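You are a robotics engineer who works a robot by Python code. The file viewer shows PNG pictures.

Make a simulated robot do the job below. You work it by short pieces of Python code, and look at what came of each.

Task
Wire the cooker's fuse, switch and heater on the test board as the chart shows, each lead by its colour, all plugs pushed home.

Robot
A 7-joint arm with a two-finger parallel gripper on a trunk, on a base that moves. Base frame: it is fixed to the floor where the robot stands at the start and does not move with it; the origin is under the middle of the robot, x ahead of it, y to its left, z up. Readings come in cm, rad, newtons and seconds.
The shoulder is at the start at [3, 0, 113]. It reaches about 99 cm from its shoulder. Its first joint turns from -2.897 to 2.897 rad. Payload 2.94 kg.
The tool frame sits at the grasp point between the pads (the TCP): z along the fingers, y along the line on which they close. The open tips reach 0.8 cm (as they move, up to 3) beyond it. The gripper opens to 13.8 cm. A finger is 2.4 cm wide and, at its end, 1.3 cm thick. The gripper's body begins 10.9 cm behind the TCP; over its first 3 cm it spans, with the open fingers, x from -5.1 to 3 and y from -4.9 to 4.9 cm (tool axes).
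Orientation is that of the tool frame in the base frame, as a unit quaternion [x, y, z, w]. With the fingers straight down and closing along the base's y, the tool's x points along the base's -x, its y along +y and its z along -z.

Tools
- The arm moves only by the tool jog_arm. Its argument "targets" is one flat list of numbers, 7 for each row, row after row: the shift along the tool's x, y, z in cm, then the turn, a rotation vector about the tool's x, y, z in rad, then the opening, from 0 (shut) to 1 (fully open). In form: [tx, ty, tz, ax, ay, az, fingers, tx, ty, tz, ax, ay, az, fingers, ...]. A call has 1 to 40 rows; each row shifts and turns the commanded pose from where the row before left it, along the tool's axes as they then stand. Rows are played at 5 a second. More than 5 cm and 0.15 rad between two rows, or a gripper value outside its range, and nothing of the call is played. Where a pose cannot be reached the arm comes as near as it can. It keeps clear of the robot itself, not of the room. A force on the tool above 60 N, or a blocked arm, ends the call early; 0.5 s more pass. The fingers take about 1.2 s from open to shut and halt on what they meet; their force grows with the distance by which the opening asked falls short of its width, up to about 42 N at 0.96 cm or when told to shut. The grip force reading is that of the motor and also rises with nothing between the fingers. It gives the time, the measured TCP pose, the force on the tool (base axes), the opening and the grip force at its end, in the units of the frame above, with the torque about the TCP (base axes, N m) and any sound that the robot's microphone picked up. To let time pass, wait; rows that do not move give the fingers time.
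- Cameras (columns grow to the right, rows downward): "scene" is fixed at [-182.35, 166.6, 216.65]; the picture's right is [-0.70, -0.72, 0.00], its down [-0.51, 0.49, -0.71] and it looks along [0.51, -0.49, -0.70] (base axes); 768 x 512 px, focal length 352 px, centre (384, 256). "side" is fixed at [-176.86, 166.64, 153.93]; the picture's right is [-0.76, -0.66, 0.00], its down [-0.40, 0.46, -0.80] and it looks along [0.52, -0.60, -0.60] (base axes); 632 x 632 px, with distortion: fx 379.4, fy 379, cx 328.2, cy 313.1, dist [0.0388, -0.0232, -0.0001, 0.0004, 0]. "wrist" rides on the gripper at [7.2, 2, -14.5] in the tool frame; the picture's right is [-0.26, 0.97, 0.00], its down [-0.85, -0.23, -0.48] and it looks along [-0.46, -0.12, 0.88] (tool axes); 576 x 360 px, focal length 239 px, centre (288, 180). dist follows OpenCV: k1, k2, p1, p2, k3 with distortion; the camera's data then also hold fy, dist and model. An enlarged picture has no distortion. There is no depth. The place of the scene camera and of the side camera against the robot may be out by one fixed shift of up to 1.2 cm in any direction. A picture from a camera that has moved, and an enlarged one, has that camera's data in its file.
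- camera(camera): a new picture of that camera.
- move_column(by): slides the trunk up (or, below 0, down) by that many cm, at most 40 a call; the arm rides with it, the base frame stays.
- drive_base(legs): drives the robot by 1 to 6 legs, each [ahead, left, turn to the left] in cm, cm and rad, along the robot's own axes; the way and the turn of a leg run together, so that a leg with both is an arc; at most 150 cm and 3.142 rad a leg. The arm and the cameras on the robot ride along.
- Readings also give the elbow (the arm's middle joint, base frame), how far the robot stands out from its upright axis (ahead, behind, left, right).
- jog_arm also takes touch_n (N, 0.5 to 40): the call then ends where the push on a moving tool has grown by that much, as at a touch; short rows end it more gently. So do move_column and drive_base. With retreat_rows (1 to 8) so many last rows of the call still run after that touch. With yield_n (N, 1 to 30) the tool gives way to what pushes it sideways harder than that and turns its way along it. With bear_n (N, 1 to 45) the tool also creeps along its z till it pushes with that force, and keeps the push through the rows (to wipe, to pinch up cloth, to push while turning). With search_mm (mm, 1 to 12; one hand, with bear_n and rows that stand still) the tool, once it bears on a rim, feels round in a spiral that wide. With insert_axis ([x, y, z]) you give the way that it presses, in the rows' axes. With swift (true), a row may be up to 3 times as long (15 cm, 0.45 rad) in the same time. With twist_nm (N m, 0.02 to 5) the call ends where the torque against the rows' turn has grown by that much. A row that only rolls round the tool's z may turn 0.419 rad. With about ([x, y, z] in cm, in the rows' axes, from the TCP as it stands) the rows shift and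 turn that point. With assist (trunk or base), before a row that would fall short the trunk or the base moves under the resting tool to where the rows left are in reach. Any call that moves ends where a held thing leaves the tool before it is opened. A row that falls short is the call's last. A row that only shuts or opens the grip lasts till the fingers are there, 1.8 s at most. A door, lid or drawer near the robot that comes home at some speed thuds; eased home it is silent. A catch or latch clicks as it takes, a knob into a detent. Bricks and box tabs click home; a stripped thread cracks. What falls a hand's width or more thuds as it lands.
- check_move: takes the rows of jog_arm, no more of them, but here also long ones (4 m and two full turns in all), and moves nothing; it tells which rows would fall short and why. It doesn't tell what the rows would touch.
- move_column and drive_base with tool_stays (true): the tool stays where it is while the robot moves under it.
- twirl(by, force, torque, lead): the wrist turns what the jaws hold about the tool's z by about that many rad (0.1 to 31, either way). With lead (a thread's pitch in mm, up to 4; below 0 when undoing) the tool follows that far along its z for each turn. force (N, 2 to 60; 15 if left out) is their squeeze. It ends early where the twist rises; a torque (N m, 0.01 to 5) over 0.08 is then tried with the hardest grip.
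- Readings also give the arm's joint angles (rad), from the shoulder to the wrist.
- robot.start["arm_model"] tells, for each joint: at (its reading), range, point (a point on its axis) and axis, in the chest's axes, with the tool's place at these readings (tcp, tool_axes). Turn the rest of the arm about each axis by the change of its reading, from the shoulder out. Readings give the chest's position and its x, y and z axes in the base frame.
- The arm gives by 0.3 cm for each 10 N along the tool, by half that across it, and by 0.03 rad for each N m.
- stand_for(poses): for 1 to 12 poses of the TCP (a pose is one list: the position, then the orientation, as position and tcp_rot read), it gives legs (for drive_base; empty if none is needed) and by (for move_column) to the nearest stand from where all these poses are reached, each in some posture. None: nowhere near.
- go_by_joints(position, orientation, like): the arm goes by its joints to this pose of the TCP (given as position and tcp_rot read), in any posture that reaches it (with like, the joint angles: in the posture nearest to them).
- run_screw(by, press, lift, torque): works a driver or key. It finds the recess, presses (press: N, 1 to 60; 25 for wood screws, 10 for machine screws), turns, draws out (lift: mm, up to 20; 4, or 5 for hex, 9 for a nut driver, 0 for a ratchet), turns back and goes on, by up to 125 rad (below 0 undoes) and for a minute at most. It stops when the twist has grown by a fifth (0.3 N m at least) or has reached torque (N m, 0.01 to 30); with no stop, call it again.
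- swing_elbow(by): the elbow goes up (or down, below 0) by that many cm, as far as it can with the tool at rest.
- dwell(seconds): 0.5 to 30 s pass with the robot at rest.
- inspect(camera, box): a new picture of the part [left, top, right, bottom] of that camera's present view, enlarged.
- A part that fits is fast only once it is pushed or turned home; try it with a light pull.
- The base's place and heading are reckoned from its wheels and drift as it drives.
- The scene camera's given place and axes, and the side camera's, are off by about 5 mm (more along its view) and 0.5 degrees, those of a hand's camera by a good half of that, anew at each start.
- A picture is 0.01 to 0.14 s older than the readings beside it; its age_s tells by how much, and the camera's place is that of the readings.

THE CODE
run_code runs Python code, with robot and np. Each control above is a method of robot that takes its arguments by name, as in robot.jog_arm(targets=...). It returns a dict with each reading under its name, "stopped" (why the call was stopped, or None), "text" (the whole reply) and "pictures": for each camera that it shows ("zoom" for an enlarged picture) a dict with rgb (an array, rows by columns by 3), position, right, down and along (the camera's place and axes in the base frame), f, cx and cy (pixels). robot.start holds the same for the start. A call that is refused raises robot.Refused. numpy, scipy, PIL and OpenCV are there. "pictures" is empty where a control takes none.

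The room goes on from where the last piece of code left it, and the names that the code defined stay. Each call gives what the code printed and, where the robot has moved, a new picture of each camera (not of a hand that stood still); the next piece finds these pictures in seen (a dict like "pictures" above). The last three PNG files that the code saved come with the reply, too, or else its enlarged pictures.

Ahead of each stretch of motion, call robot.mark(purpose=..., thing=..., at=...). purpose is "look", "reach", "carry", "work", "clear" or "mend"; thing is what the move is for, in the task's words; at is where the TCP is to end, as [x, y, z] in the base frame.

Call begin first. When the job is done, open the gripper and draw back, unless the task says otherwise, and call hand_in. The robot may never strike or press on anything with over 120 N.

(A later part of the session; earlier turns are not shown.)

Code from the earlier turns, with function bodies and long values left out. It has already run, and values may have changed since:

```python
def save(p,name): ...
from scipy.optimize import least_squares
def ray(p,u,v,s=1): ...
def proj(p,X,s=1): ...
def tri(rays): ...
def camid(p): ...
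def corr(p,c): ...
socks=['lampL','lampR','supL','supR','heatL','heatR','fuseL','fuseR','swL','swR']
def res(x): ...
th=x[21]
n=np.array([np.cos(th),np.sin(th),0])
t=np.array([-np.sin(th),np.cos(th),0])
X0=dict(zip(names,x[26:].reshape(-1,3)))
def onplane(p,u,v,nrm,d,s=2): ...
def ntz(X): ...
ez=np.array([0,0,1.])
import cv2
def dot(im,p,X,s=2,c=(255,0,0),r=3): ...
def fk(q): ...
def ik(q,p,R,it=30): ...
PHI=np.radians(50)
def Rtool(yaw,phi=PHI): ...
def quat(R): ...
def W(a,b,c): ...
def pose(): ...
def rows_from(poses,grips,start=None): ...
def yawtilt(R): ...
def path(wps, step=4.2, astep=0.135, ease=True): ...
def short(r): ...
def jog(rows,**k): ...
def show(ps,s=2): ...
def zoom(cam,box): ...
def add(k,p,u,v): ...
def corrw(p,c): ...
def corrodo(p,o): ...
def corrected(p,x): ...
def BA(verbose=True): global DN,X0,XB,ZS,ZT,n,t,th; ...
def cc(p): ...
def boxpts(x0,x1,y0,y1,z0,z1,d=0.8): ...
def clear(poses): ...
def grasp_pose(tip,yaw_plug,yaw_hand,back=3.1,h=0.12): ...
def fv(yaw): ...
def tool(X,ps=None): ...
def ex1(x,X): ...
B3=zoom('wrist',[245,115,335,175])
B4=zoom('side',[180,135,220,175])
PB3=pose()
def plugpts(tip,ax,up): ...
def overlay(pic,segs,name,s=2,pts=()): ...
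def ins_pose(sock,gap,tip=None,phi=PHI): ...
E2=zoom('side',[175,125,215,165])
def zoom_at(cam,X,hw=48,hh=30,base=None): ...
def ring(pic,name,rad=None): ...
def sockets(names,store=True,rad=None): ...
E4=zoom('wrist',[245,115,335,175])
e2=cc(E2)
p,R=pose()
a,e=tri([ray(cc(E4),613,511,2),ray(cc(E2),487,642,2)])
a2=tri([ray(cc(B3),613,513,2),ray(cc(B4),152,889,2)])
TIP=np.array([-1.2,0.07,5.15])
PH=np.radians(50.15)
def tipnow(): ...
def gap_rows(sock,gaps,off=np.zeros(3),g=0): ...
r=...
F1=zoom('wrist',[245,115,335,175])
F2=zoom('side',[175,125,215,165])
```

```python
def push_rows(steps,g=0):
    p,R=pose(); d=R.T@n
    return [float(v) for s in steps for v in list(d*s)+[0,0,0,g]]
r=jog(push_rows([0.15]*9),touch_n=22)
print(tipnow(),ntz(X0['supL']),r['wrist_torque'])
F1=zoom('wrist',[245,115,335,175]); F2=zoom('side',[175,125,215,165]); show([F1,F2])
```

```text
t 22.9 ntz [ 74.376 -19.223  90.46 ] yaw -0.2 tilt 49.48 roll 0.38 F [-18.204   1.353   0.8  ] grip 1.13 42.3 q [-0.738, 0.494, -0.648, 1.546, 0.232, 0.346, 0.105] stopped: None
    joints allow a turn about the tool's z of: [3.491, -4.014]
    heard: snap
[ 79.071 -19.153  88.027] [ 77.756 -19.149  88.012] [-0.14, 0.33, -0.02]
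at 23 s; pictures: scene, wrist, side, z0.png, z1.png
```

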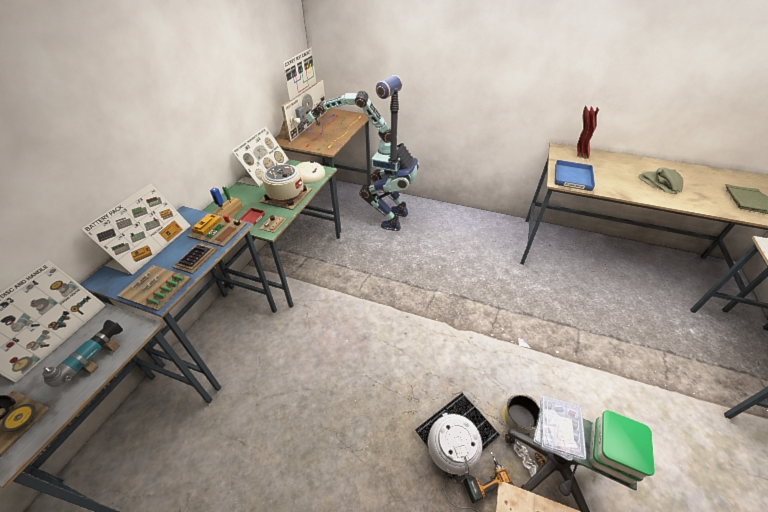

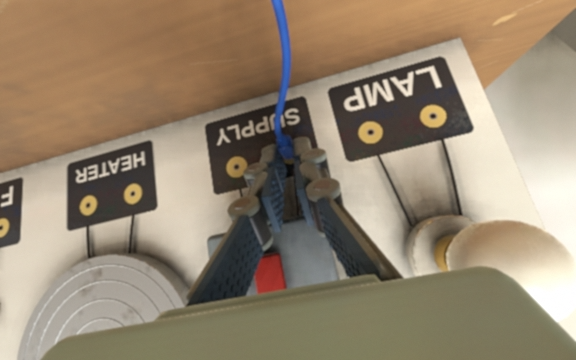

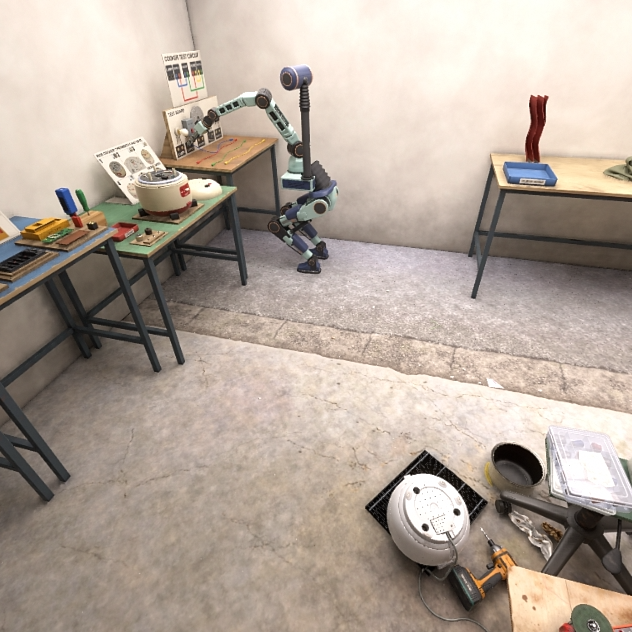

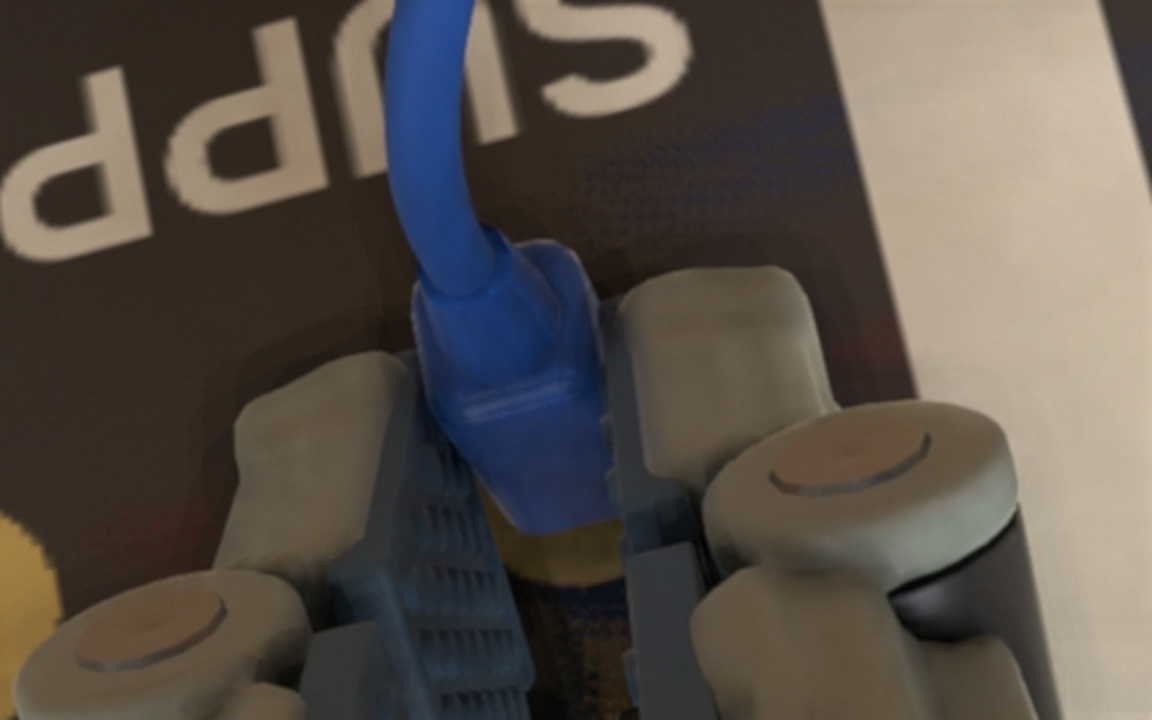

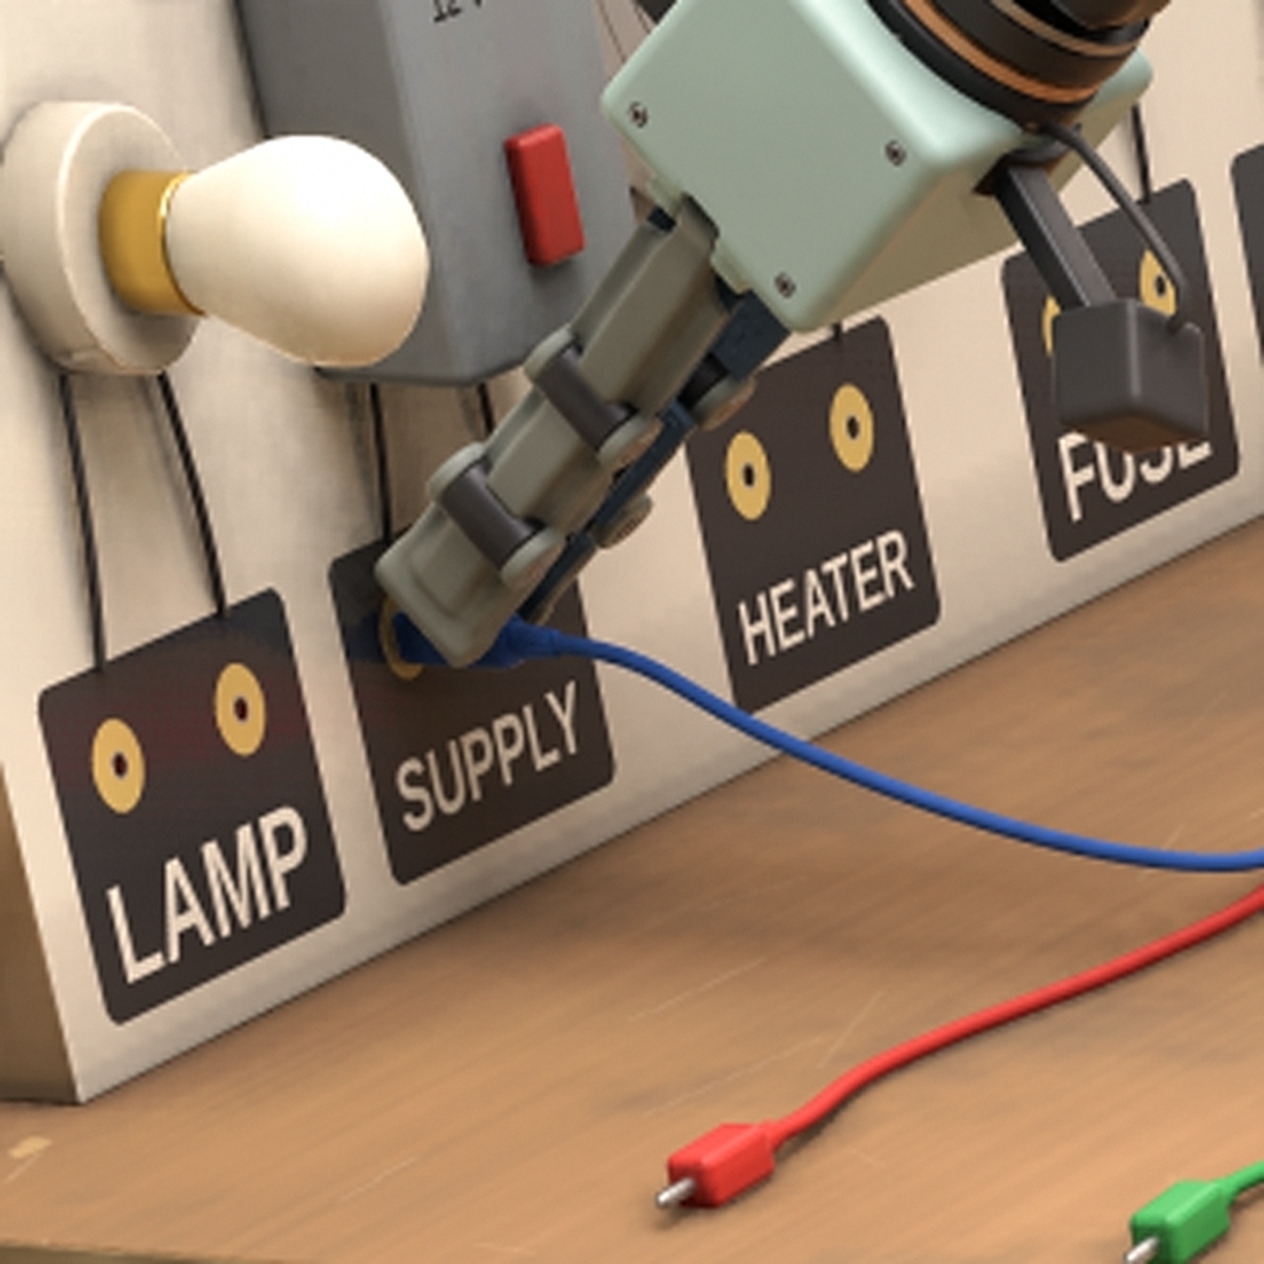

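```python
r=jog(push_rows([-0.4,-0.3,-0.15,-0.05,0,0]))
print(tipnow(),r['wrist_torque'])
F2=zoom('side',[175,125,215,165]); F3=zoom('scene',[280,100,376,164]); show([F2,F3])
```

```text
t 24.2 ntz [ 74.384 -18.936  90.43 ] yaw -0.15 tilt 50.5 roll 0.25 F [-0.9    2.905  1.   ] grip 1.13 41.4 q [-0.75, 0.483, -0.654, 1.574, 0.227, 0.311, 0.11] stopped: None
    mean force: [-2.01, 1.71, 1.85]
    joints allow a turn about the tool's z of: [3.491, -4.014]
[ 79.122 -18.868  88.081] [0.03, 0.05, 0.06]
at 24 s; pictures: scene, wrist, side, z0.png, z1.png
```

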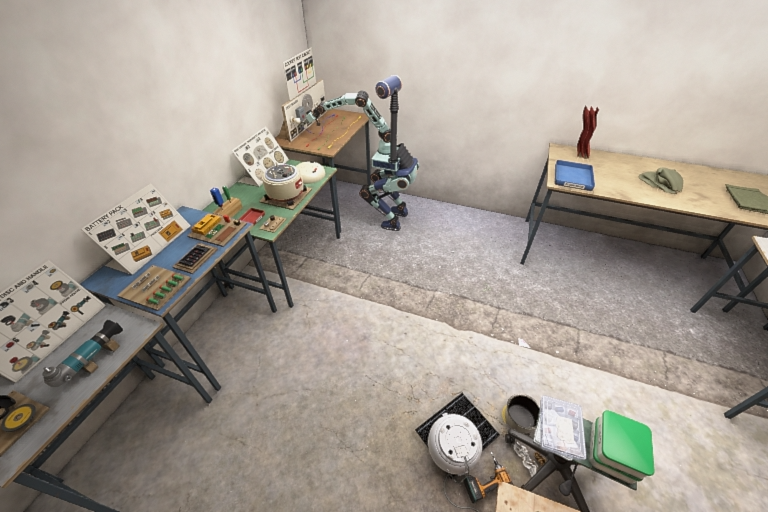

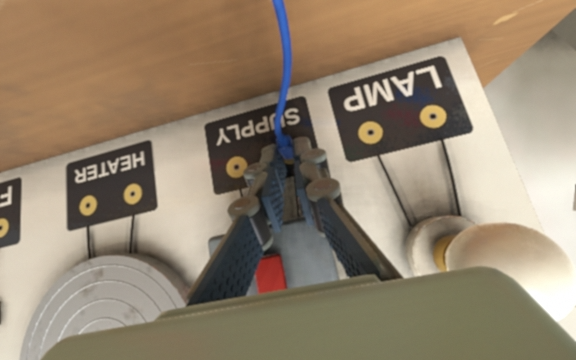

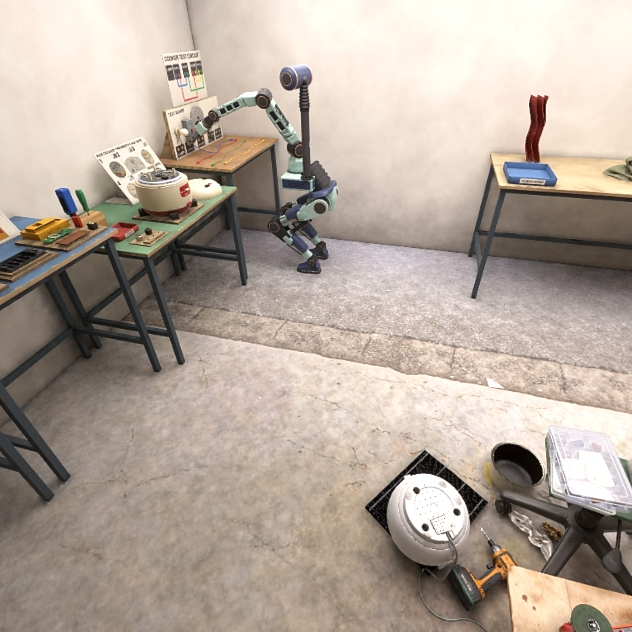

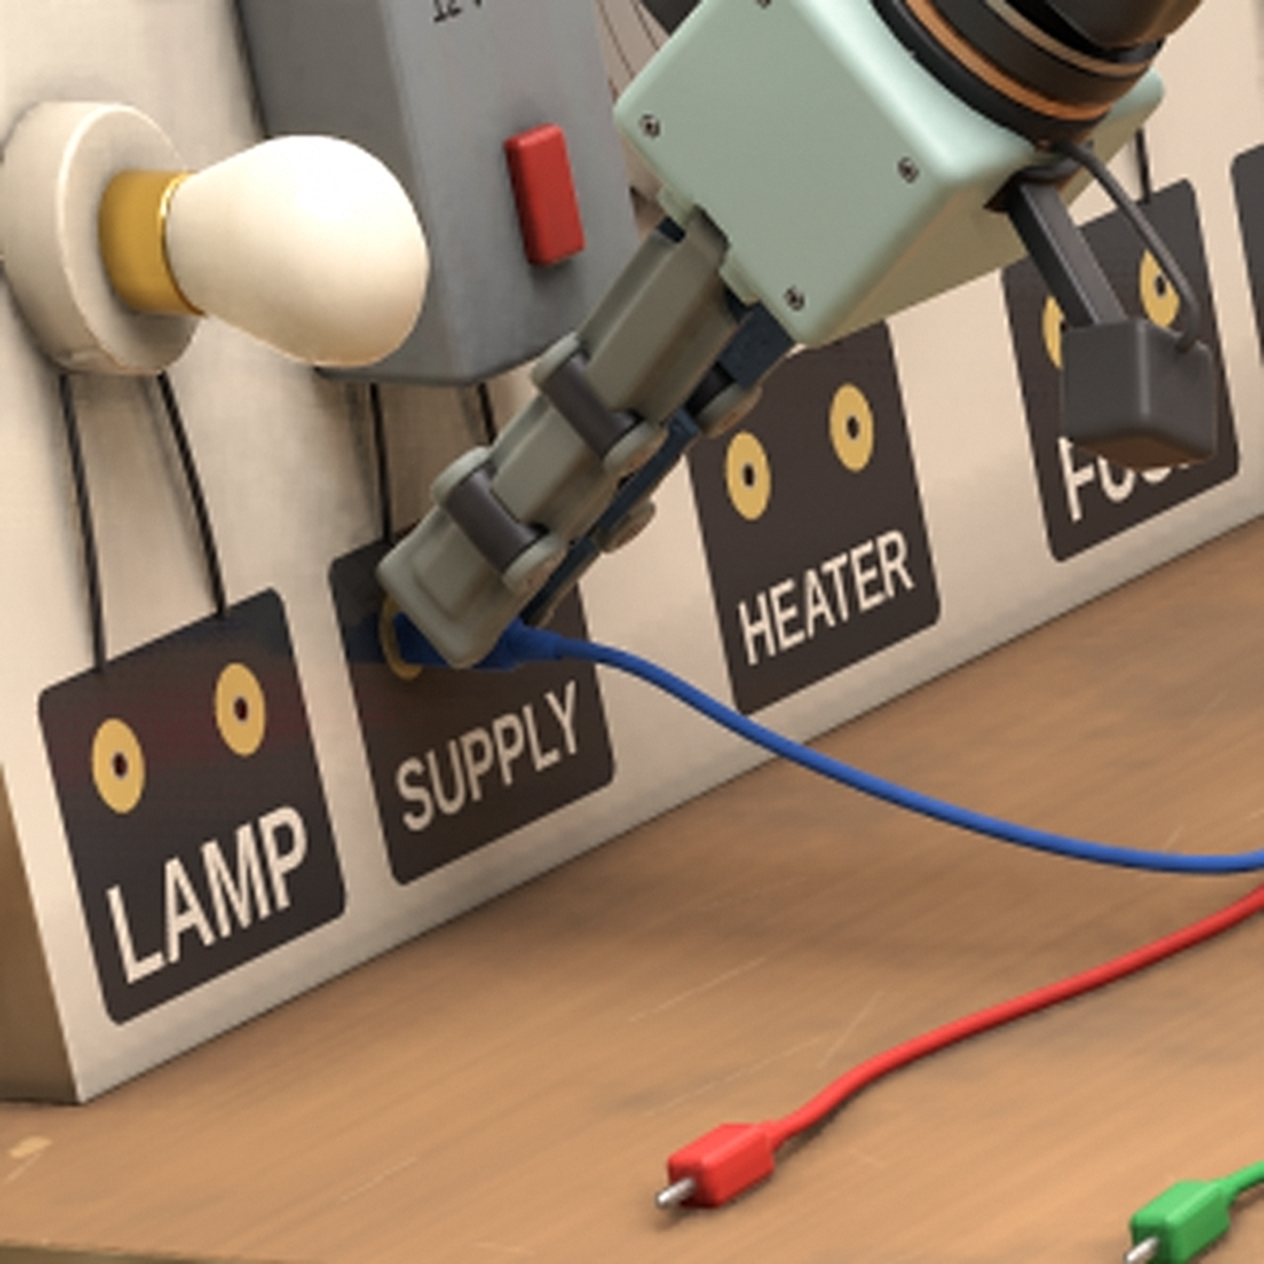

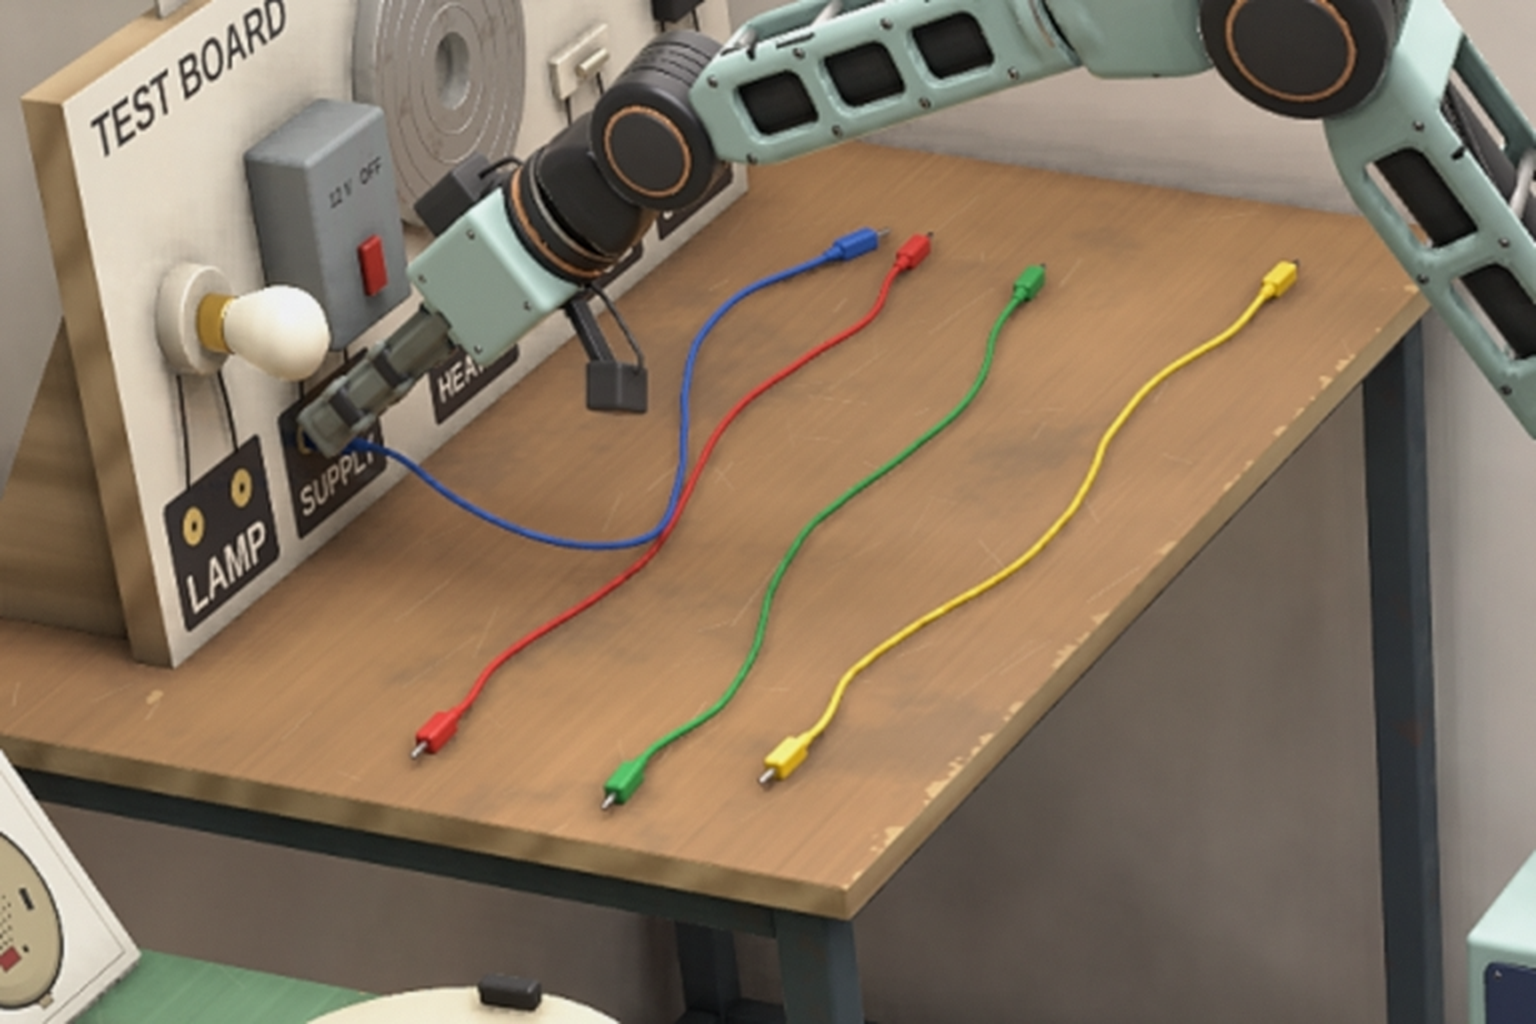

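```python
def meanF(r):
    import re
    m=re.search(r'mean force: \[(.*?)\]',r['text']); return ntz(np.array([float(v) for v in m.group(1).split(',')])) if m else None
r=jog(push_rows([-0.2,0,0]))
print(tipnow(),meanF(r))
F2=zoom('side',[175,125,215,165]); F3=zoom('scene',[318,104,354,128]); show([F2,F3])
```

```text
t 25.0 ntz [ 74.371 -18.941  90.42 ] yaw -0.04 tilt 50.7 roll 0.41 F [ 4.423  2.155 -0.5  ] grip 1.13 41.4 q [-0.752, 0.48, -0.654, 1.58, 0.225, 0.302, 0.108] stopped: None
    mean force: [2.17, 5.31, 0.15]
    joints allow a turn about the tool's z of: [3.491, -4.014]
[ 79.116 -18.857  88.087] [4.309 3.787 0.15 ]
at 25 s; pictures: scene, wrist, side, z0.png, z1.png
```

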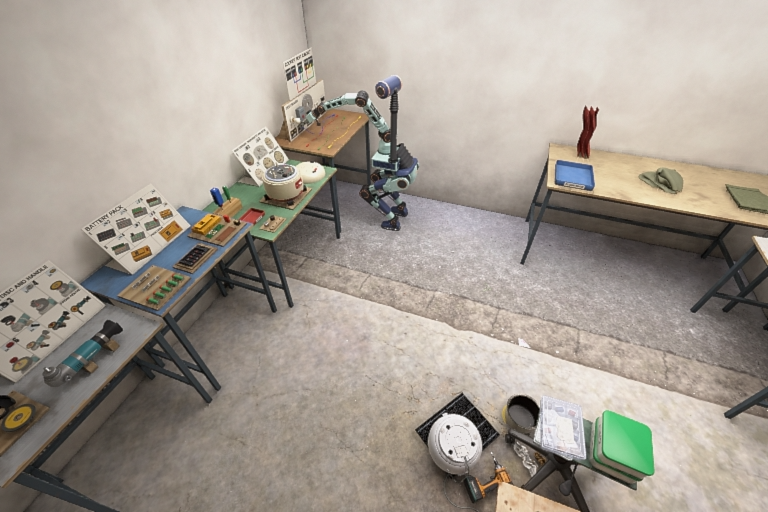

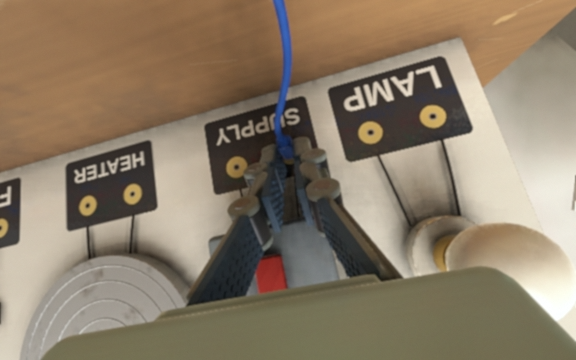

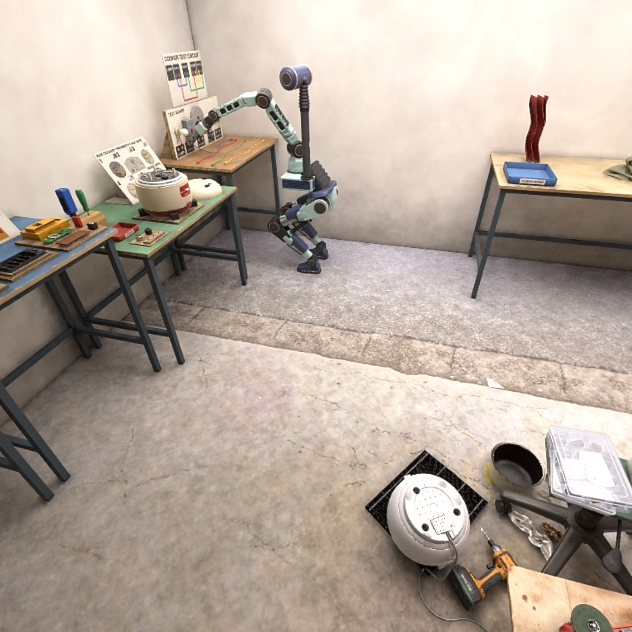

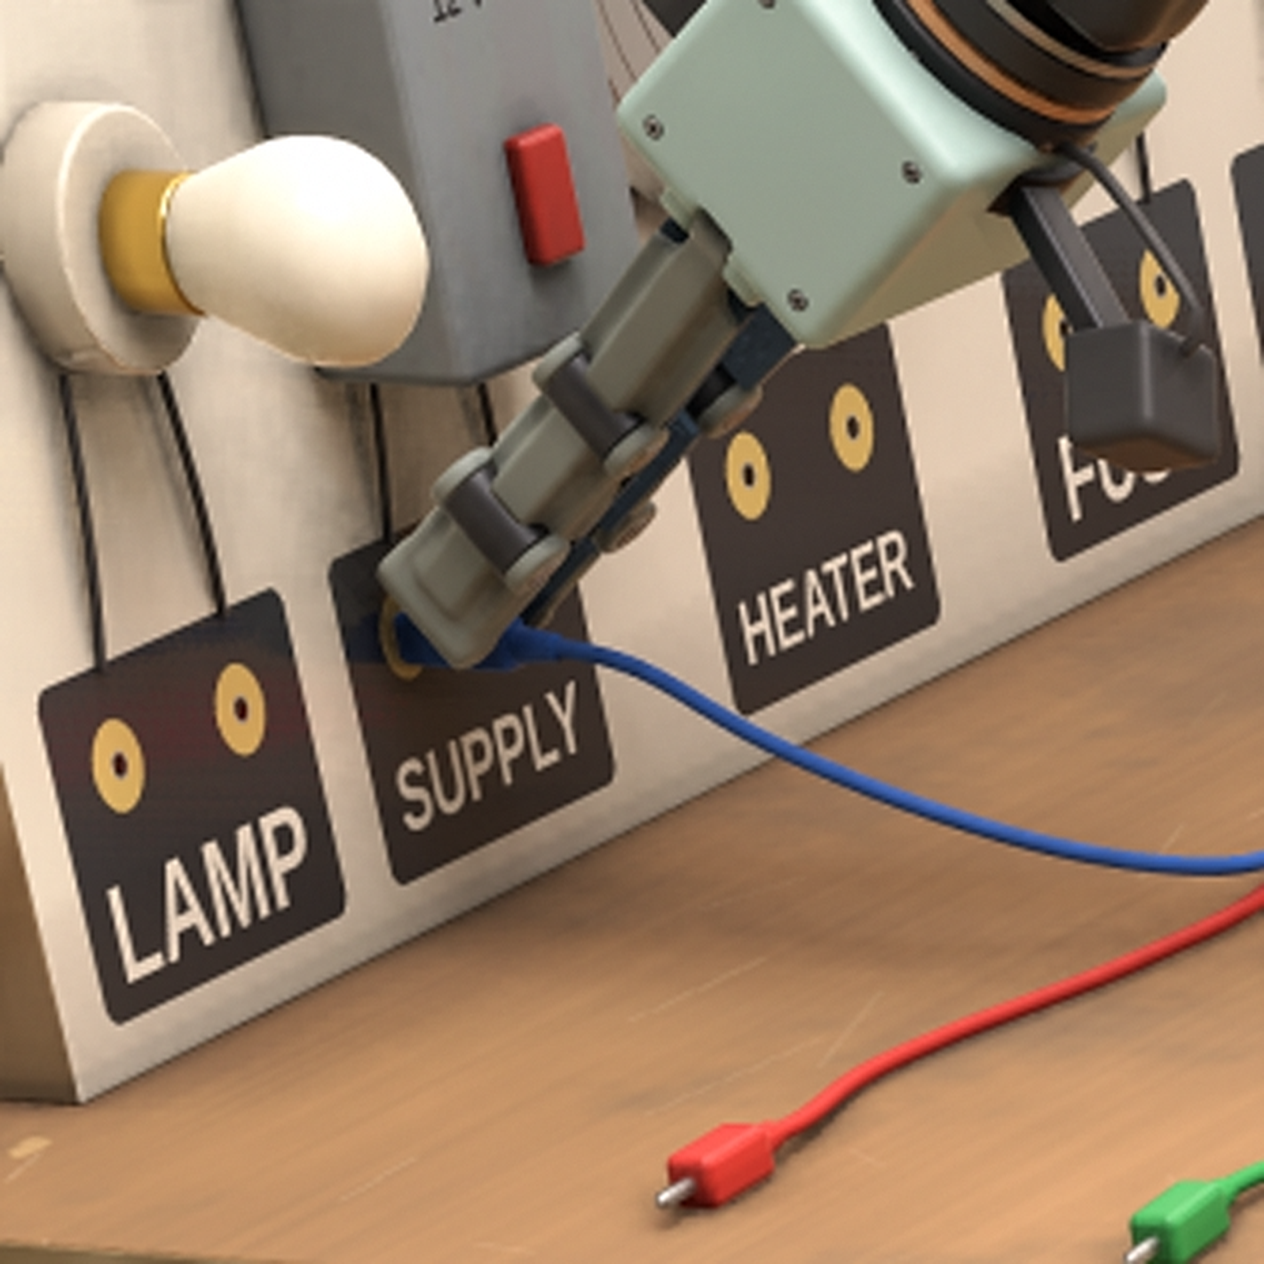

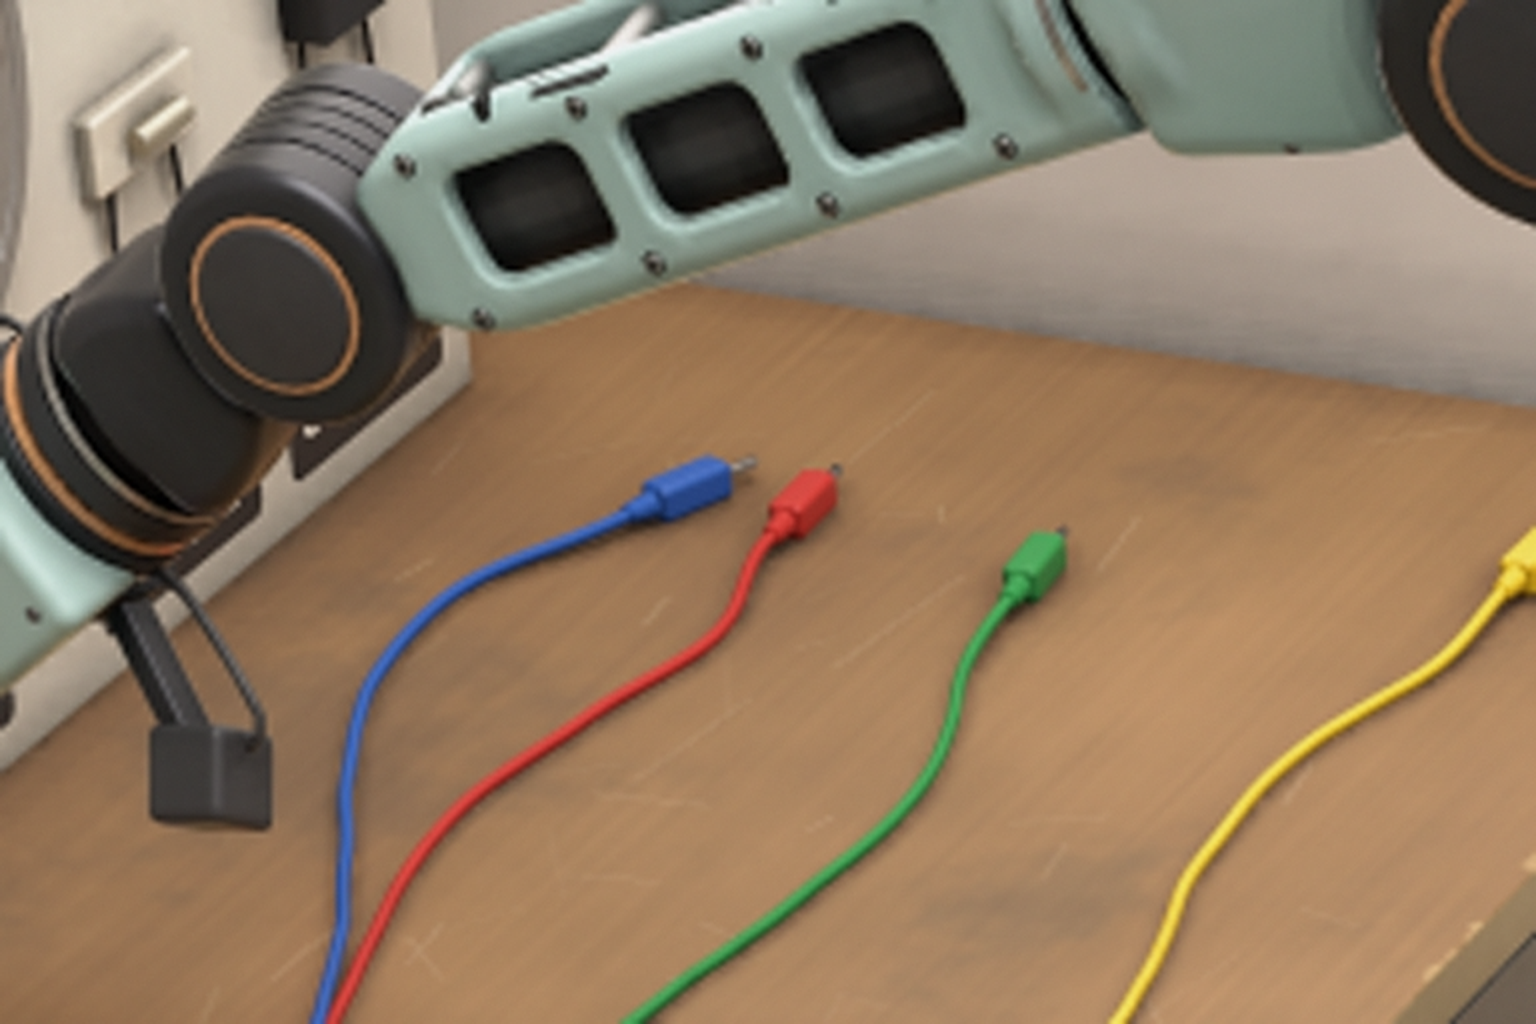

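```python
def plug_from(pic,tipuv,bootuv):
    q=cc(pic); a=onplane(q,*tipuv,ez,ZT); b=onplane(q,*bootuv,ez,ZT); d=a-b
    yaw=np.arctan2(d@t,d@n); print('tip',ntz(a),'len',round(np.linalg.norm(d),2),'yaw',round(np.degrees(yaw),1))
    return a,th+yaw
tb,yb=plug_from(F3,(756,462),(626,514)); tr,yr=plug_from(F3,(840,467),(772,533)); print(ntz(X0['tipRR']))
TAB=82.08
for a in(-90,-94,-97,-100):
    yh=th+np.radians(a); pg,Rg=grasp_pose(tb,yb,yh,h=0.08); print(a,ntz(pg),clear([(pg,Rg)]))
```

```text
tip [ 66.457 -65.836  82.599] len 5.07 yaw -112.6
tip [ 63.976 -66.347  82.599] len 4.97 yaw -88.1
[ 64.078 -66.373  82.598]
-90 [ 67.647 -61.5    84.963] {'bulb': (22.74, 'wrist'), 'box': (9.3, 'wrist'), 'board': (5.22, 'body'), 'parts': (3.22, 'body'), 'table': (0.07, 'fingers')}
-94 [ 67.75  -61.504  84.963] {'bulb': (22.91, 'wrist'), 'box': (9.47, 'wrist'), 'board': (3.67, 'wrist'), 'parts': (1.67, 'wrist'), 'table': (0.07, 'fingers')}
-97 [ 67.827 -61.511  84.963] {'bulb': (22.87, 'wrist'), 'box': (9.6, 'wrist'), 'board': (2.22, 'wrist'), 'parts': (0.22, 'wrist'), 'table': (0.07, 'fingers')}
-100 [ 67.903 -61.522  84.963] {'bulb': (22.69, 'wrist'), 'box': (9.66, 'wrist'), 'board': (0.8, 'wrist'), 'parts': (0.0, 'wrist'), 'table': (0.07, 'fingers')}
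at 25 s; pictures: none, as the robot has not moved
```

```python
yh=th+np.radians(-93); OP=0.19
pg,Rg=grasp_pose(tb,yb,yh,h=0.08)
pre=pg-2.5*fv(yh)+3.5*ez
p,R=pose()
ps=path([(p-2.6*n+2.4*ez,th,PHI),(W(67,-38,93.5),th+np.radians(-45),PHI),(pre,yh,PHI)])
print(len(ps),clear(ps))
rows=rows_from(ps,[OP]*len(ps))
c=robot.check_move(targets=rows); print(c['text'])
if 'every row' in c['text']:
    robot.mark(purpose='clear',thing='blue plug in the supply left socket',at=[float(v) for v in p-2.6*n+2.4*ez])
    r=jog([0,0,0,0,0,0,OP])
    robot.mark(purpose='reach',thing='blue lead, right plug',at=[float(v) for v in pg])
    r=jog(rows); print(ntz(pre))
    A1=zoom('wrist',[225,95,365,185]); A2=zoom('side',[175,115,245,185]); show([A1,A2])
```

```text
15 {'bulb': (3.7, 'knuckles'), 'box': (0.66, 'knuckles'), 'board': (1.77, 'fingers'), 'parts': (2.02, 'wrist'), 'table': (3.57, 'fingers')}
every row is in reach
t 26.0 ntz [ 74.367 -18.972  90.41 ] yaw 0.01 tilt 50.72 roll 0.51 F [ 1.028  0.494 -0.4  ] grip 2.57 0.0 q [-0.75, 0.482, -0.653, 1.58, 0.227, 0.302, 0.108] stopped: None
    mean force: [0.15, 0.44, -0.17]
    joints allow a turn about the tool's z of: [3.491, -4.014]
t 29.5 ntz [ 67.384 -59.127  88.51 ] yaw -93.04 tilt 50.23 roll -0.62 F [-0.133 -0.492  0.5  ] grip 2.57 0.1 q [-0.335, 1.122, -1.251, 0.859, 0.211, 1.309, 1.234] stopped: None
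    joints allow a turn about the tool's z of: [1.92, -4.538]
[ 67.855 -59.006  88.463]
at 29 s; pictures: scene, wrist, side, z0.png, z1.png
```

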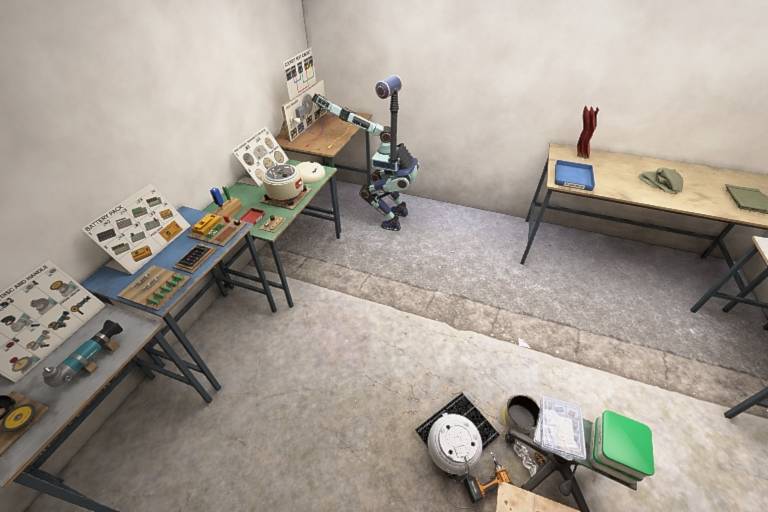

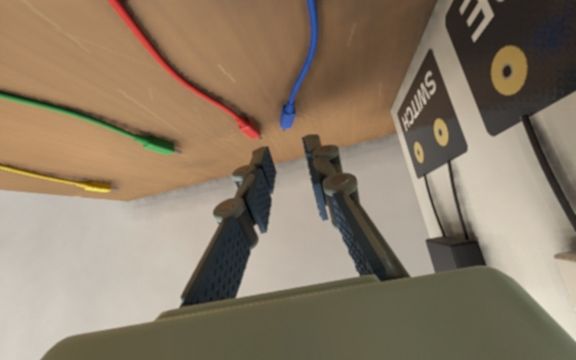

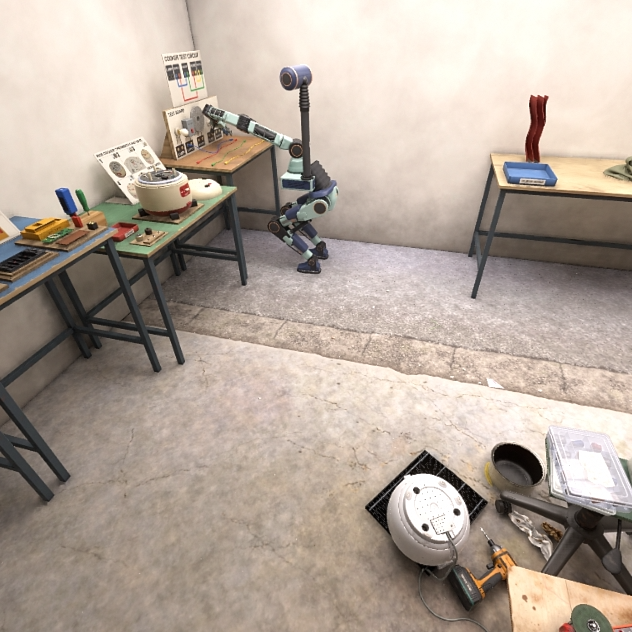

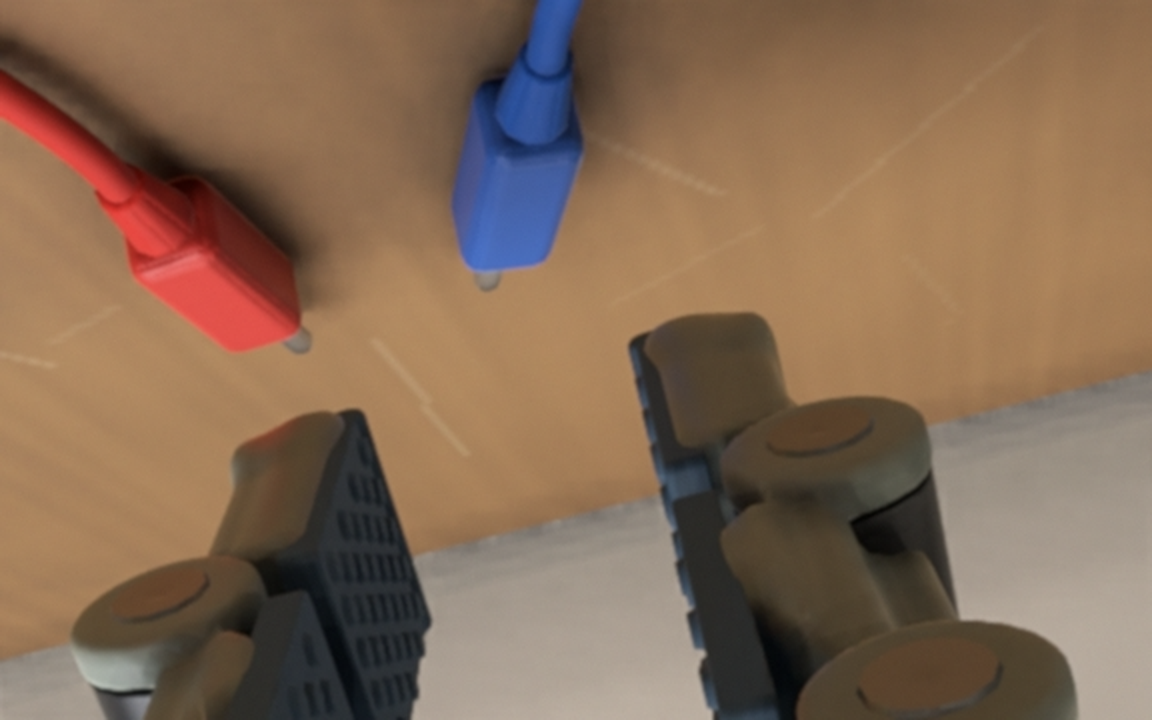

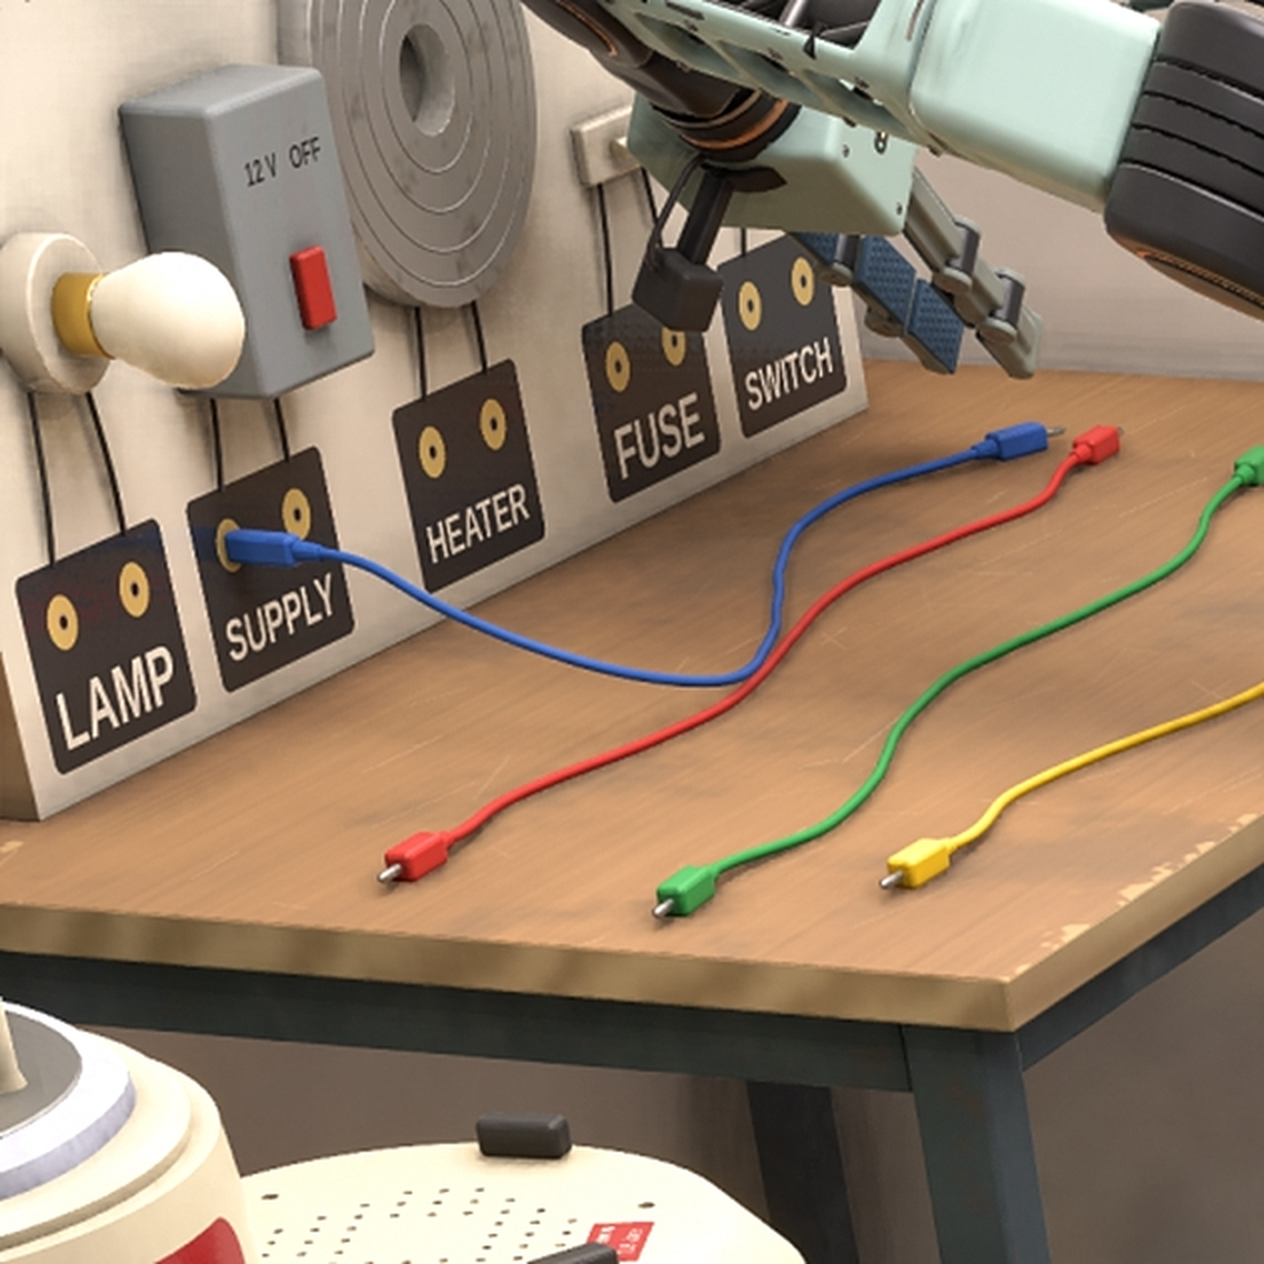

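```python
print(r['text'])
tb2,yb2=plug_from(A1,(487,281),(547,60)); plug_from(A1,(301,343),(117,190))
plug_from(A2,(1064,430),(978,451))
o=sockets(['fuseR','swL','swR'],store=False)
print(tri([ray(cc(A1),487,281,2),ray(cc(A2),1064,430,2)]))
p,R=pose()
overlay(A2,[],'z0.png',pts=[p+R@np.array([a,b,2.9]) for a in(-1.2,1.2) for b in(-1.3,1.3)])
```

```text
time: 29.5
position: [86.67, -22.91, 88.51]
tcp_rot: [0.495, 0.758, -0.237, 0.352]
force: [0.1, -0.5, 0.5]
wrist_torque: [0.02, 0.0, 0.03]
grip_width: 2.57
finger_force: 0.1
joint angles: [-0.335, 1.122, -1.251, 0.859, 0.211, 1.309, 1.234]
elbow: [43.75, -6.33, 101.94]
joints allow a turn about the tool's z of: [1.92, -4.538]
trunk travel left (down, up): [-9.0, 36.3]
robot x, y, heading: [15.69, -29.1, 0.466]
stands out: [72.2, 28.3, 28.3, 29.4]
chest position: [15.88, -28.95, 87.11]
chest axes: [[0.8948, 0.4464, 0.0002], [-0.4464, 0.8948, -0.0001], [-0.0002, 0.0, 1.0]]
tip [ 66.558 -65.544  82.599] len 5.03 yaw -111.0
tip [ 63.978 -65.861  82.599] len 4.98 yaw -86.9
tip [ 66.414 -65.718  82.599] len 4.77 yaw -113.9
fuseR dt,dz,r [ 0.098 -0.153  0.927] n 41 err 0.005
swL dt,dz,r [ 0.009 -0.136  0.929] n 72 err 0.005
swR dt,dz,r [-0.075 -0.127  0.932] n 72 err 0.004
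(array([ 88.868, -29.313,  82.52 ]), [0.05, 0.05])
at 29 s; pictures: z0.png
```

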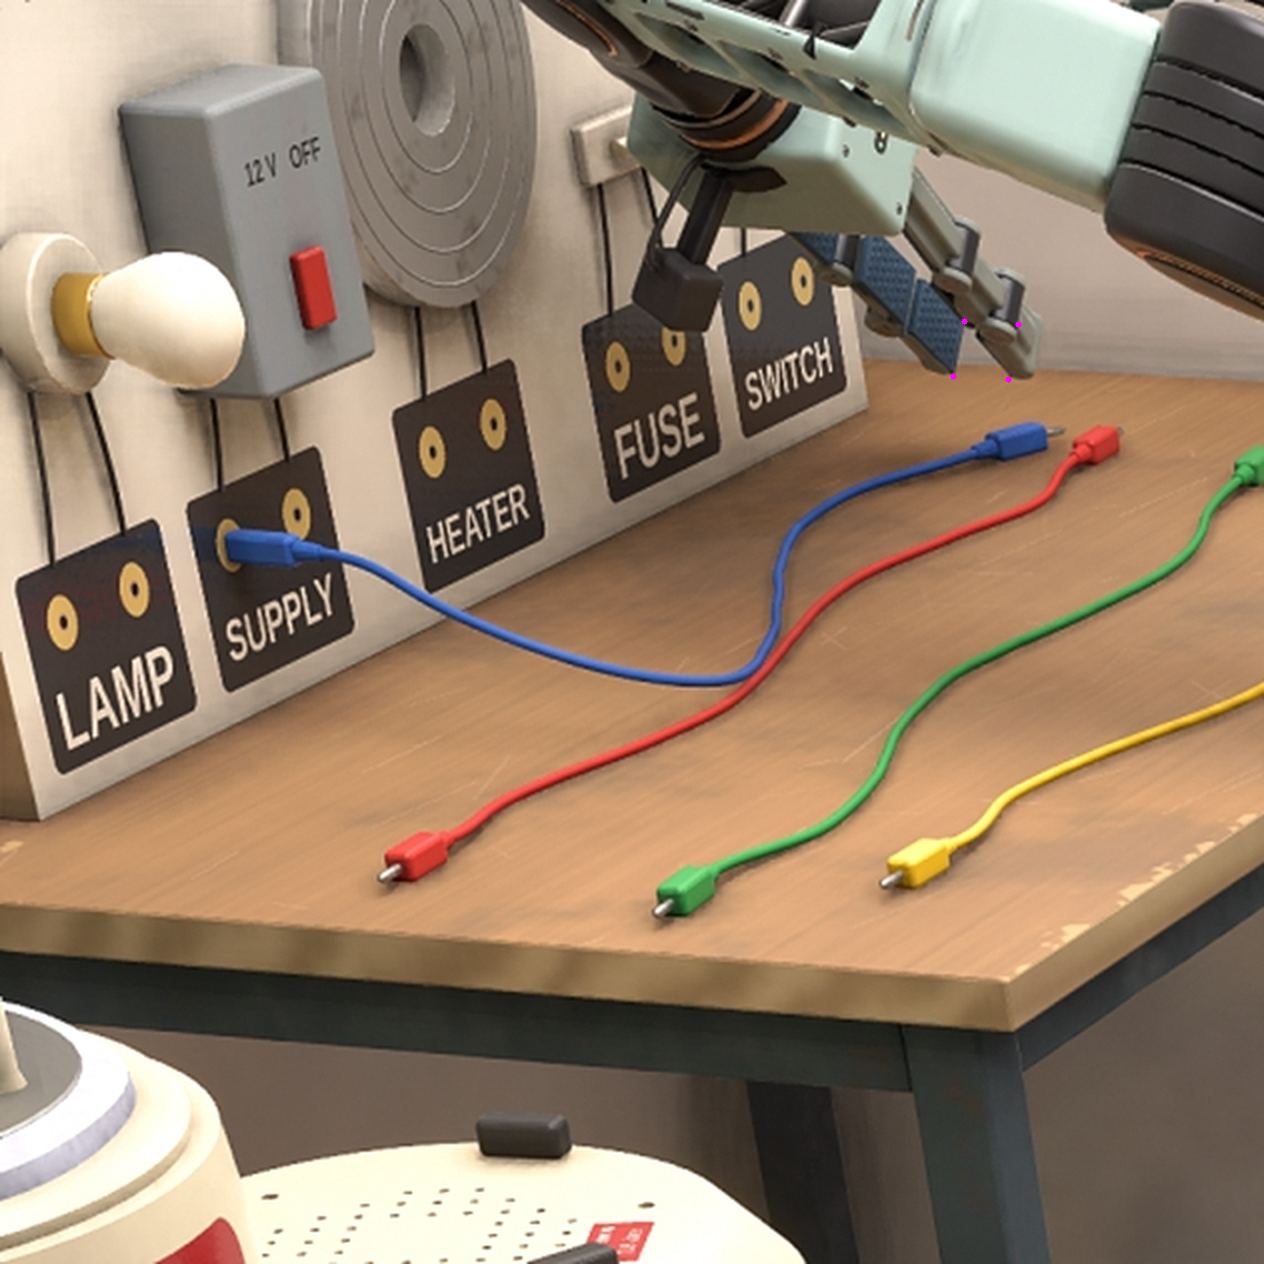

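```python
def descend(pg,Rg,yh,op):
    p,R=pose(); mid=pg+1.3*ez-0.3*fv(yh)
    ps=[(p*0.5+mid*0.5+0.2*ez,Rg),(mid,Rg),(pg+0.6*ez,Rg),(pg+0.3*ez,Rg),(pg+0.12*ez,Rg),(pg,Rg)]
    return jog(rows_from(ps,[op]*len(ps)),touch_n=4)
def close():
    return jog([0,0,0,0,0,0,0.1, 0,0,0,0,0,0,0.0, 0,0,0,0,0,0,0.0])
tb=onplane(cc(A1),487,281,ez,82.47); print(ntz(tb))
pg,Rg=grasp_pose(tb+0.05*n,th+np.radians(-112),yh,h=0.08-0.12); print(ntz(pg))
r=descend(pg,Rg,yh,OP)
B1=zoom('wrist',[225,110,365,200]); B2=zoom('side',[205,120,245,160])
show([B1,B2])
```

```text
[ 66.51  -65.833  82.47 ]
[ 67.798 -61.488  84.843]
t 32.0 ntz [ 67.965 -61.639  84.85 ] yaw -93.09 tilt 49.79 roll 0.32 F [0.224 0.    1.1  ] grip 2.57 0.1 q [-0.311, 1.169, -1.258, 0.901, 0.262, 1.223, 1.237] stopped: None
    joints allow a turn about the tool's z of: [1.92, -4.538]
at 32 s; pictures: scene, wrist, side, z0.png, z1.png
```

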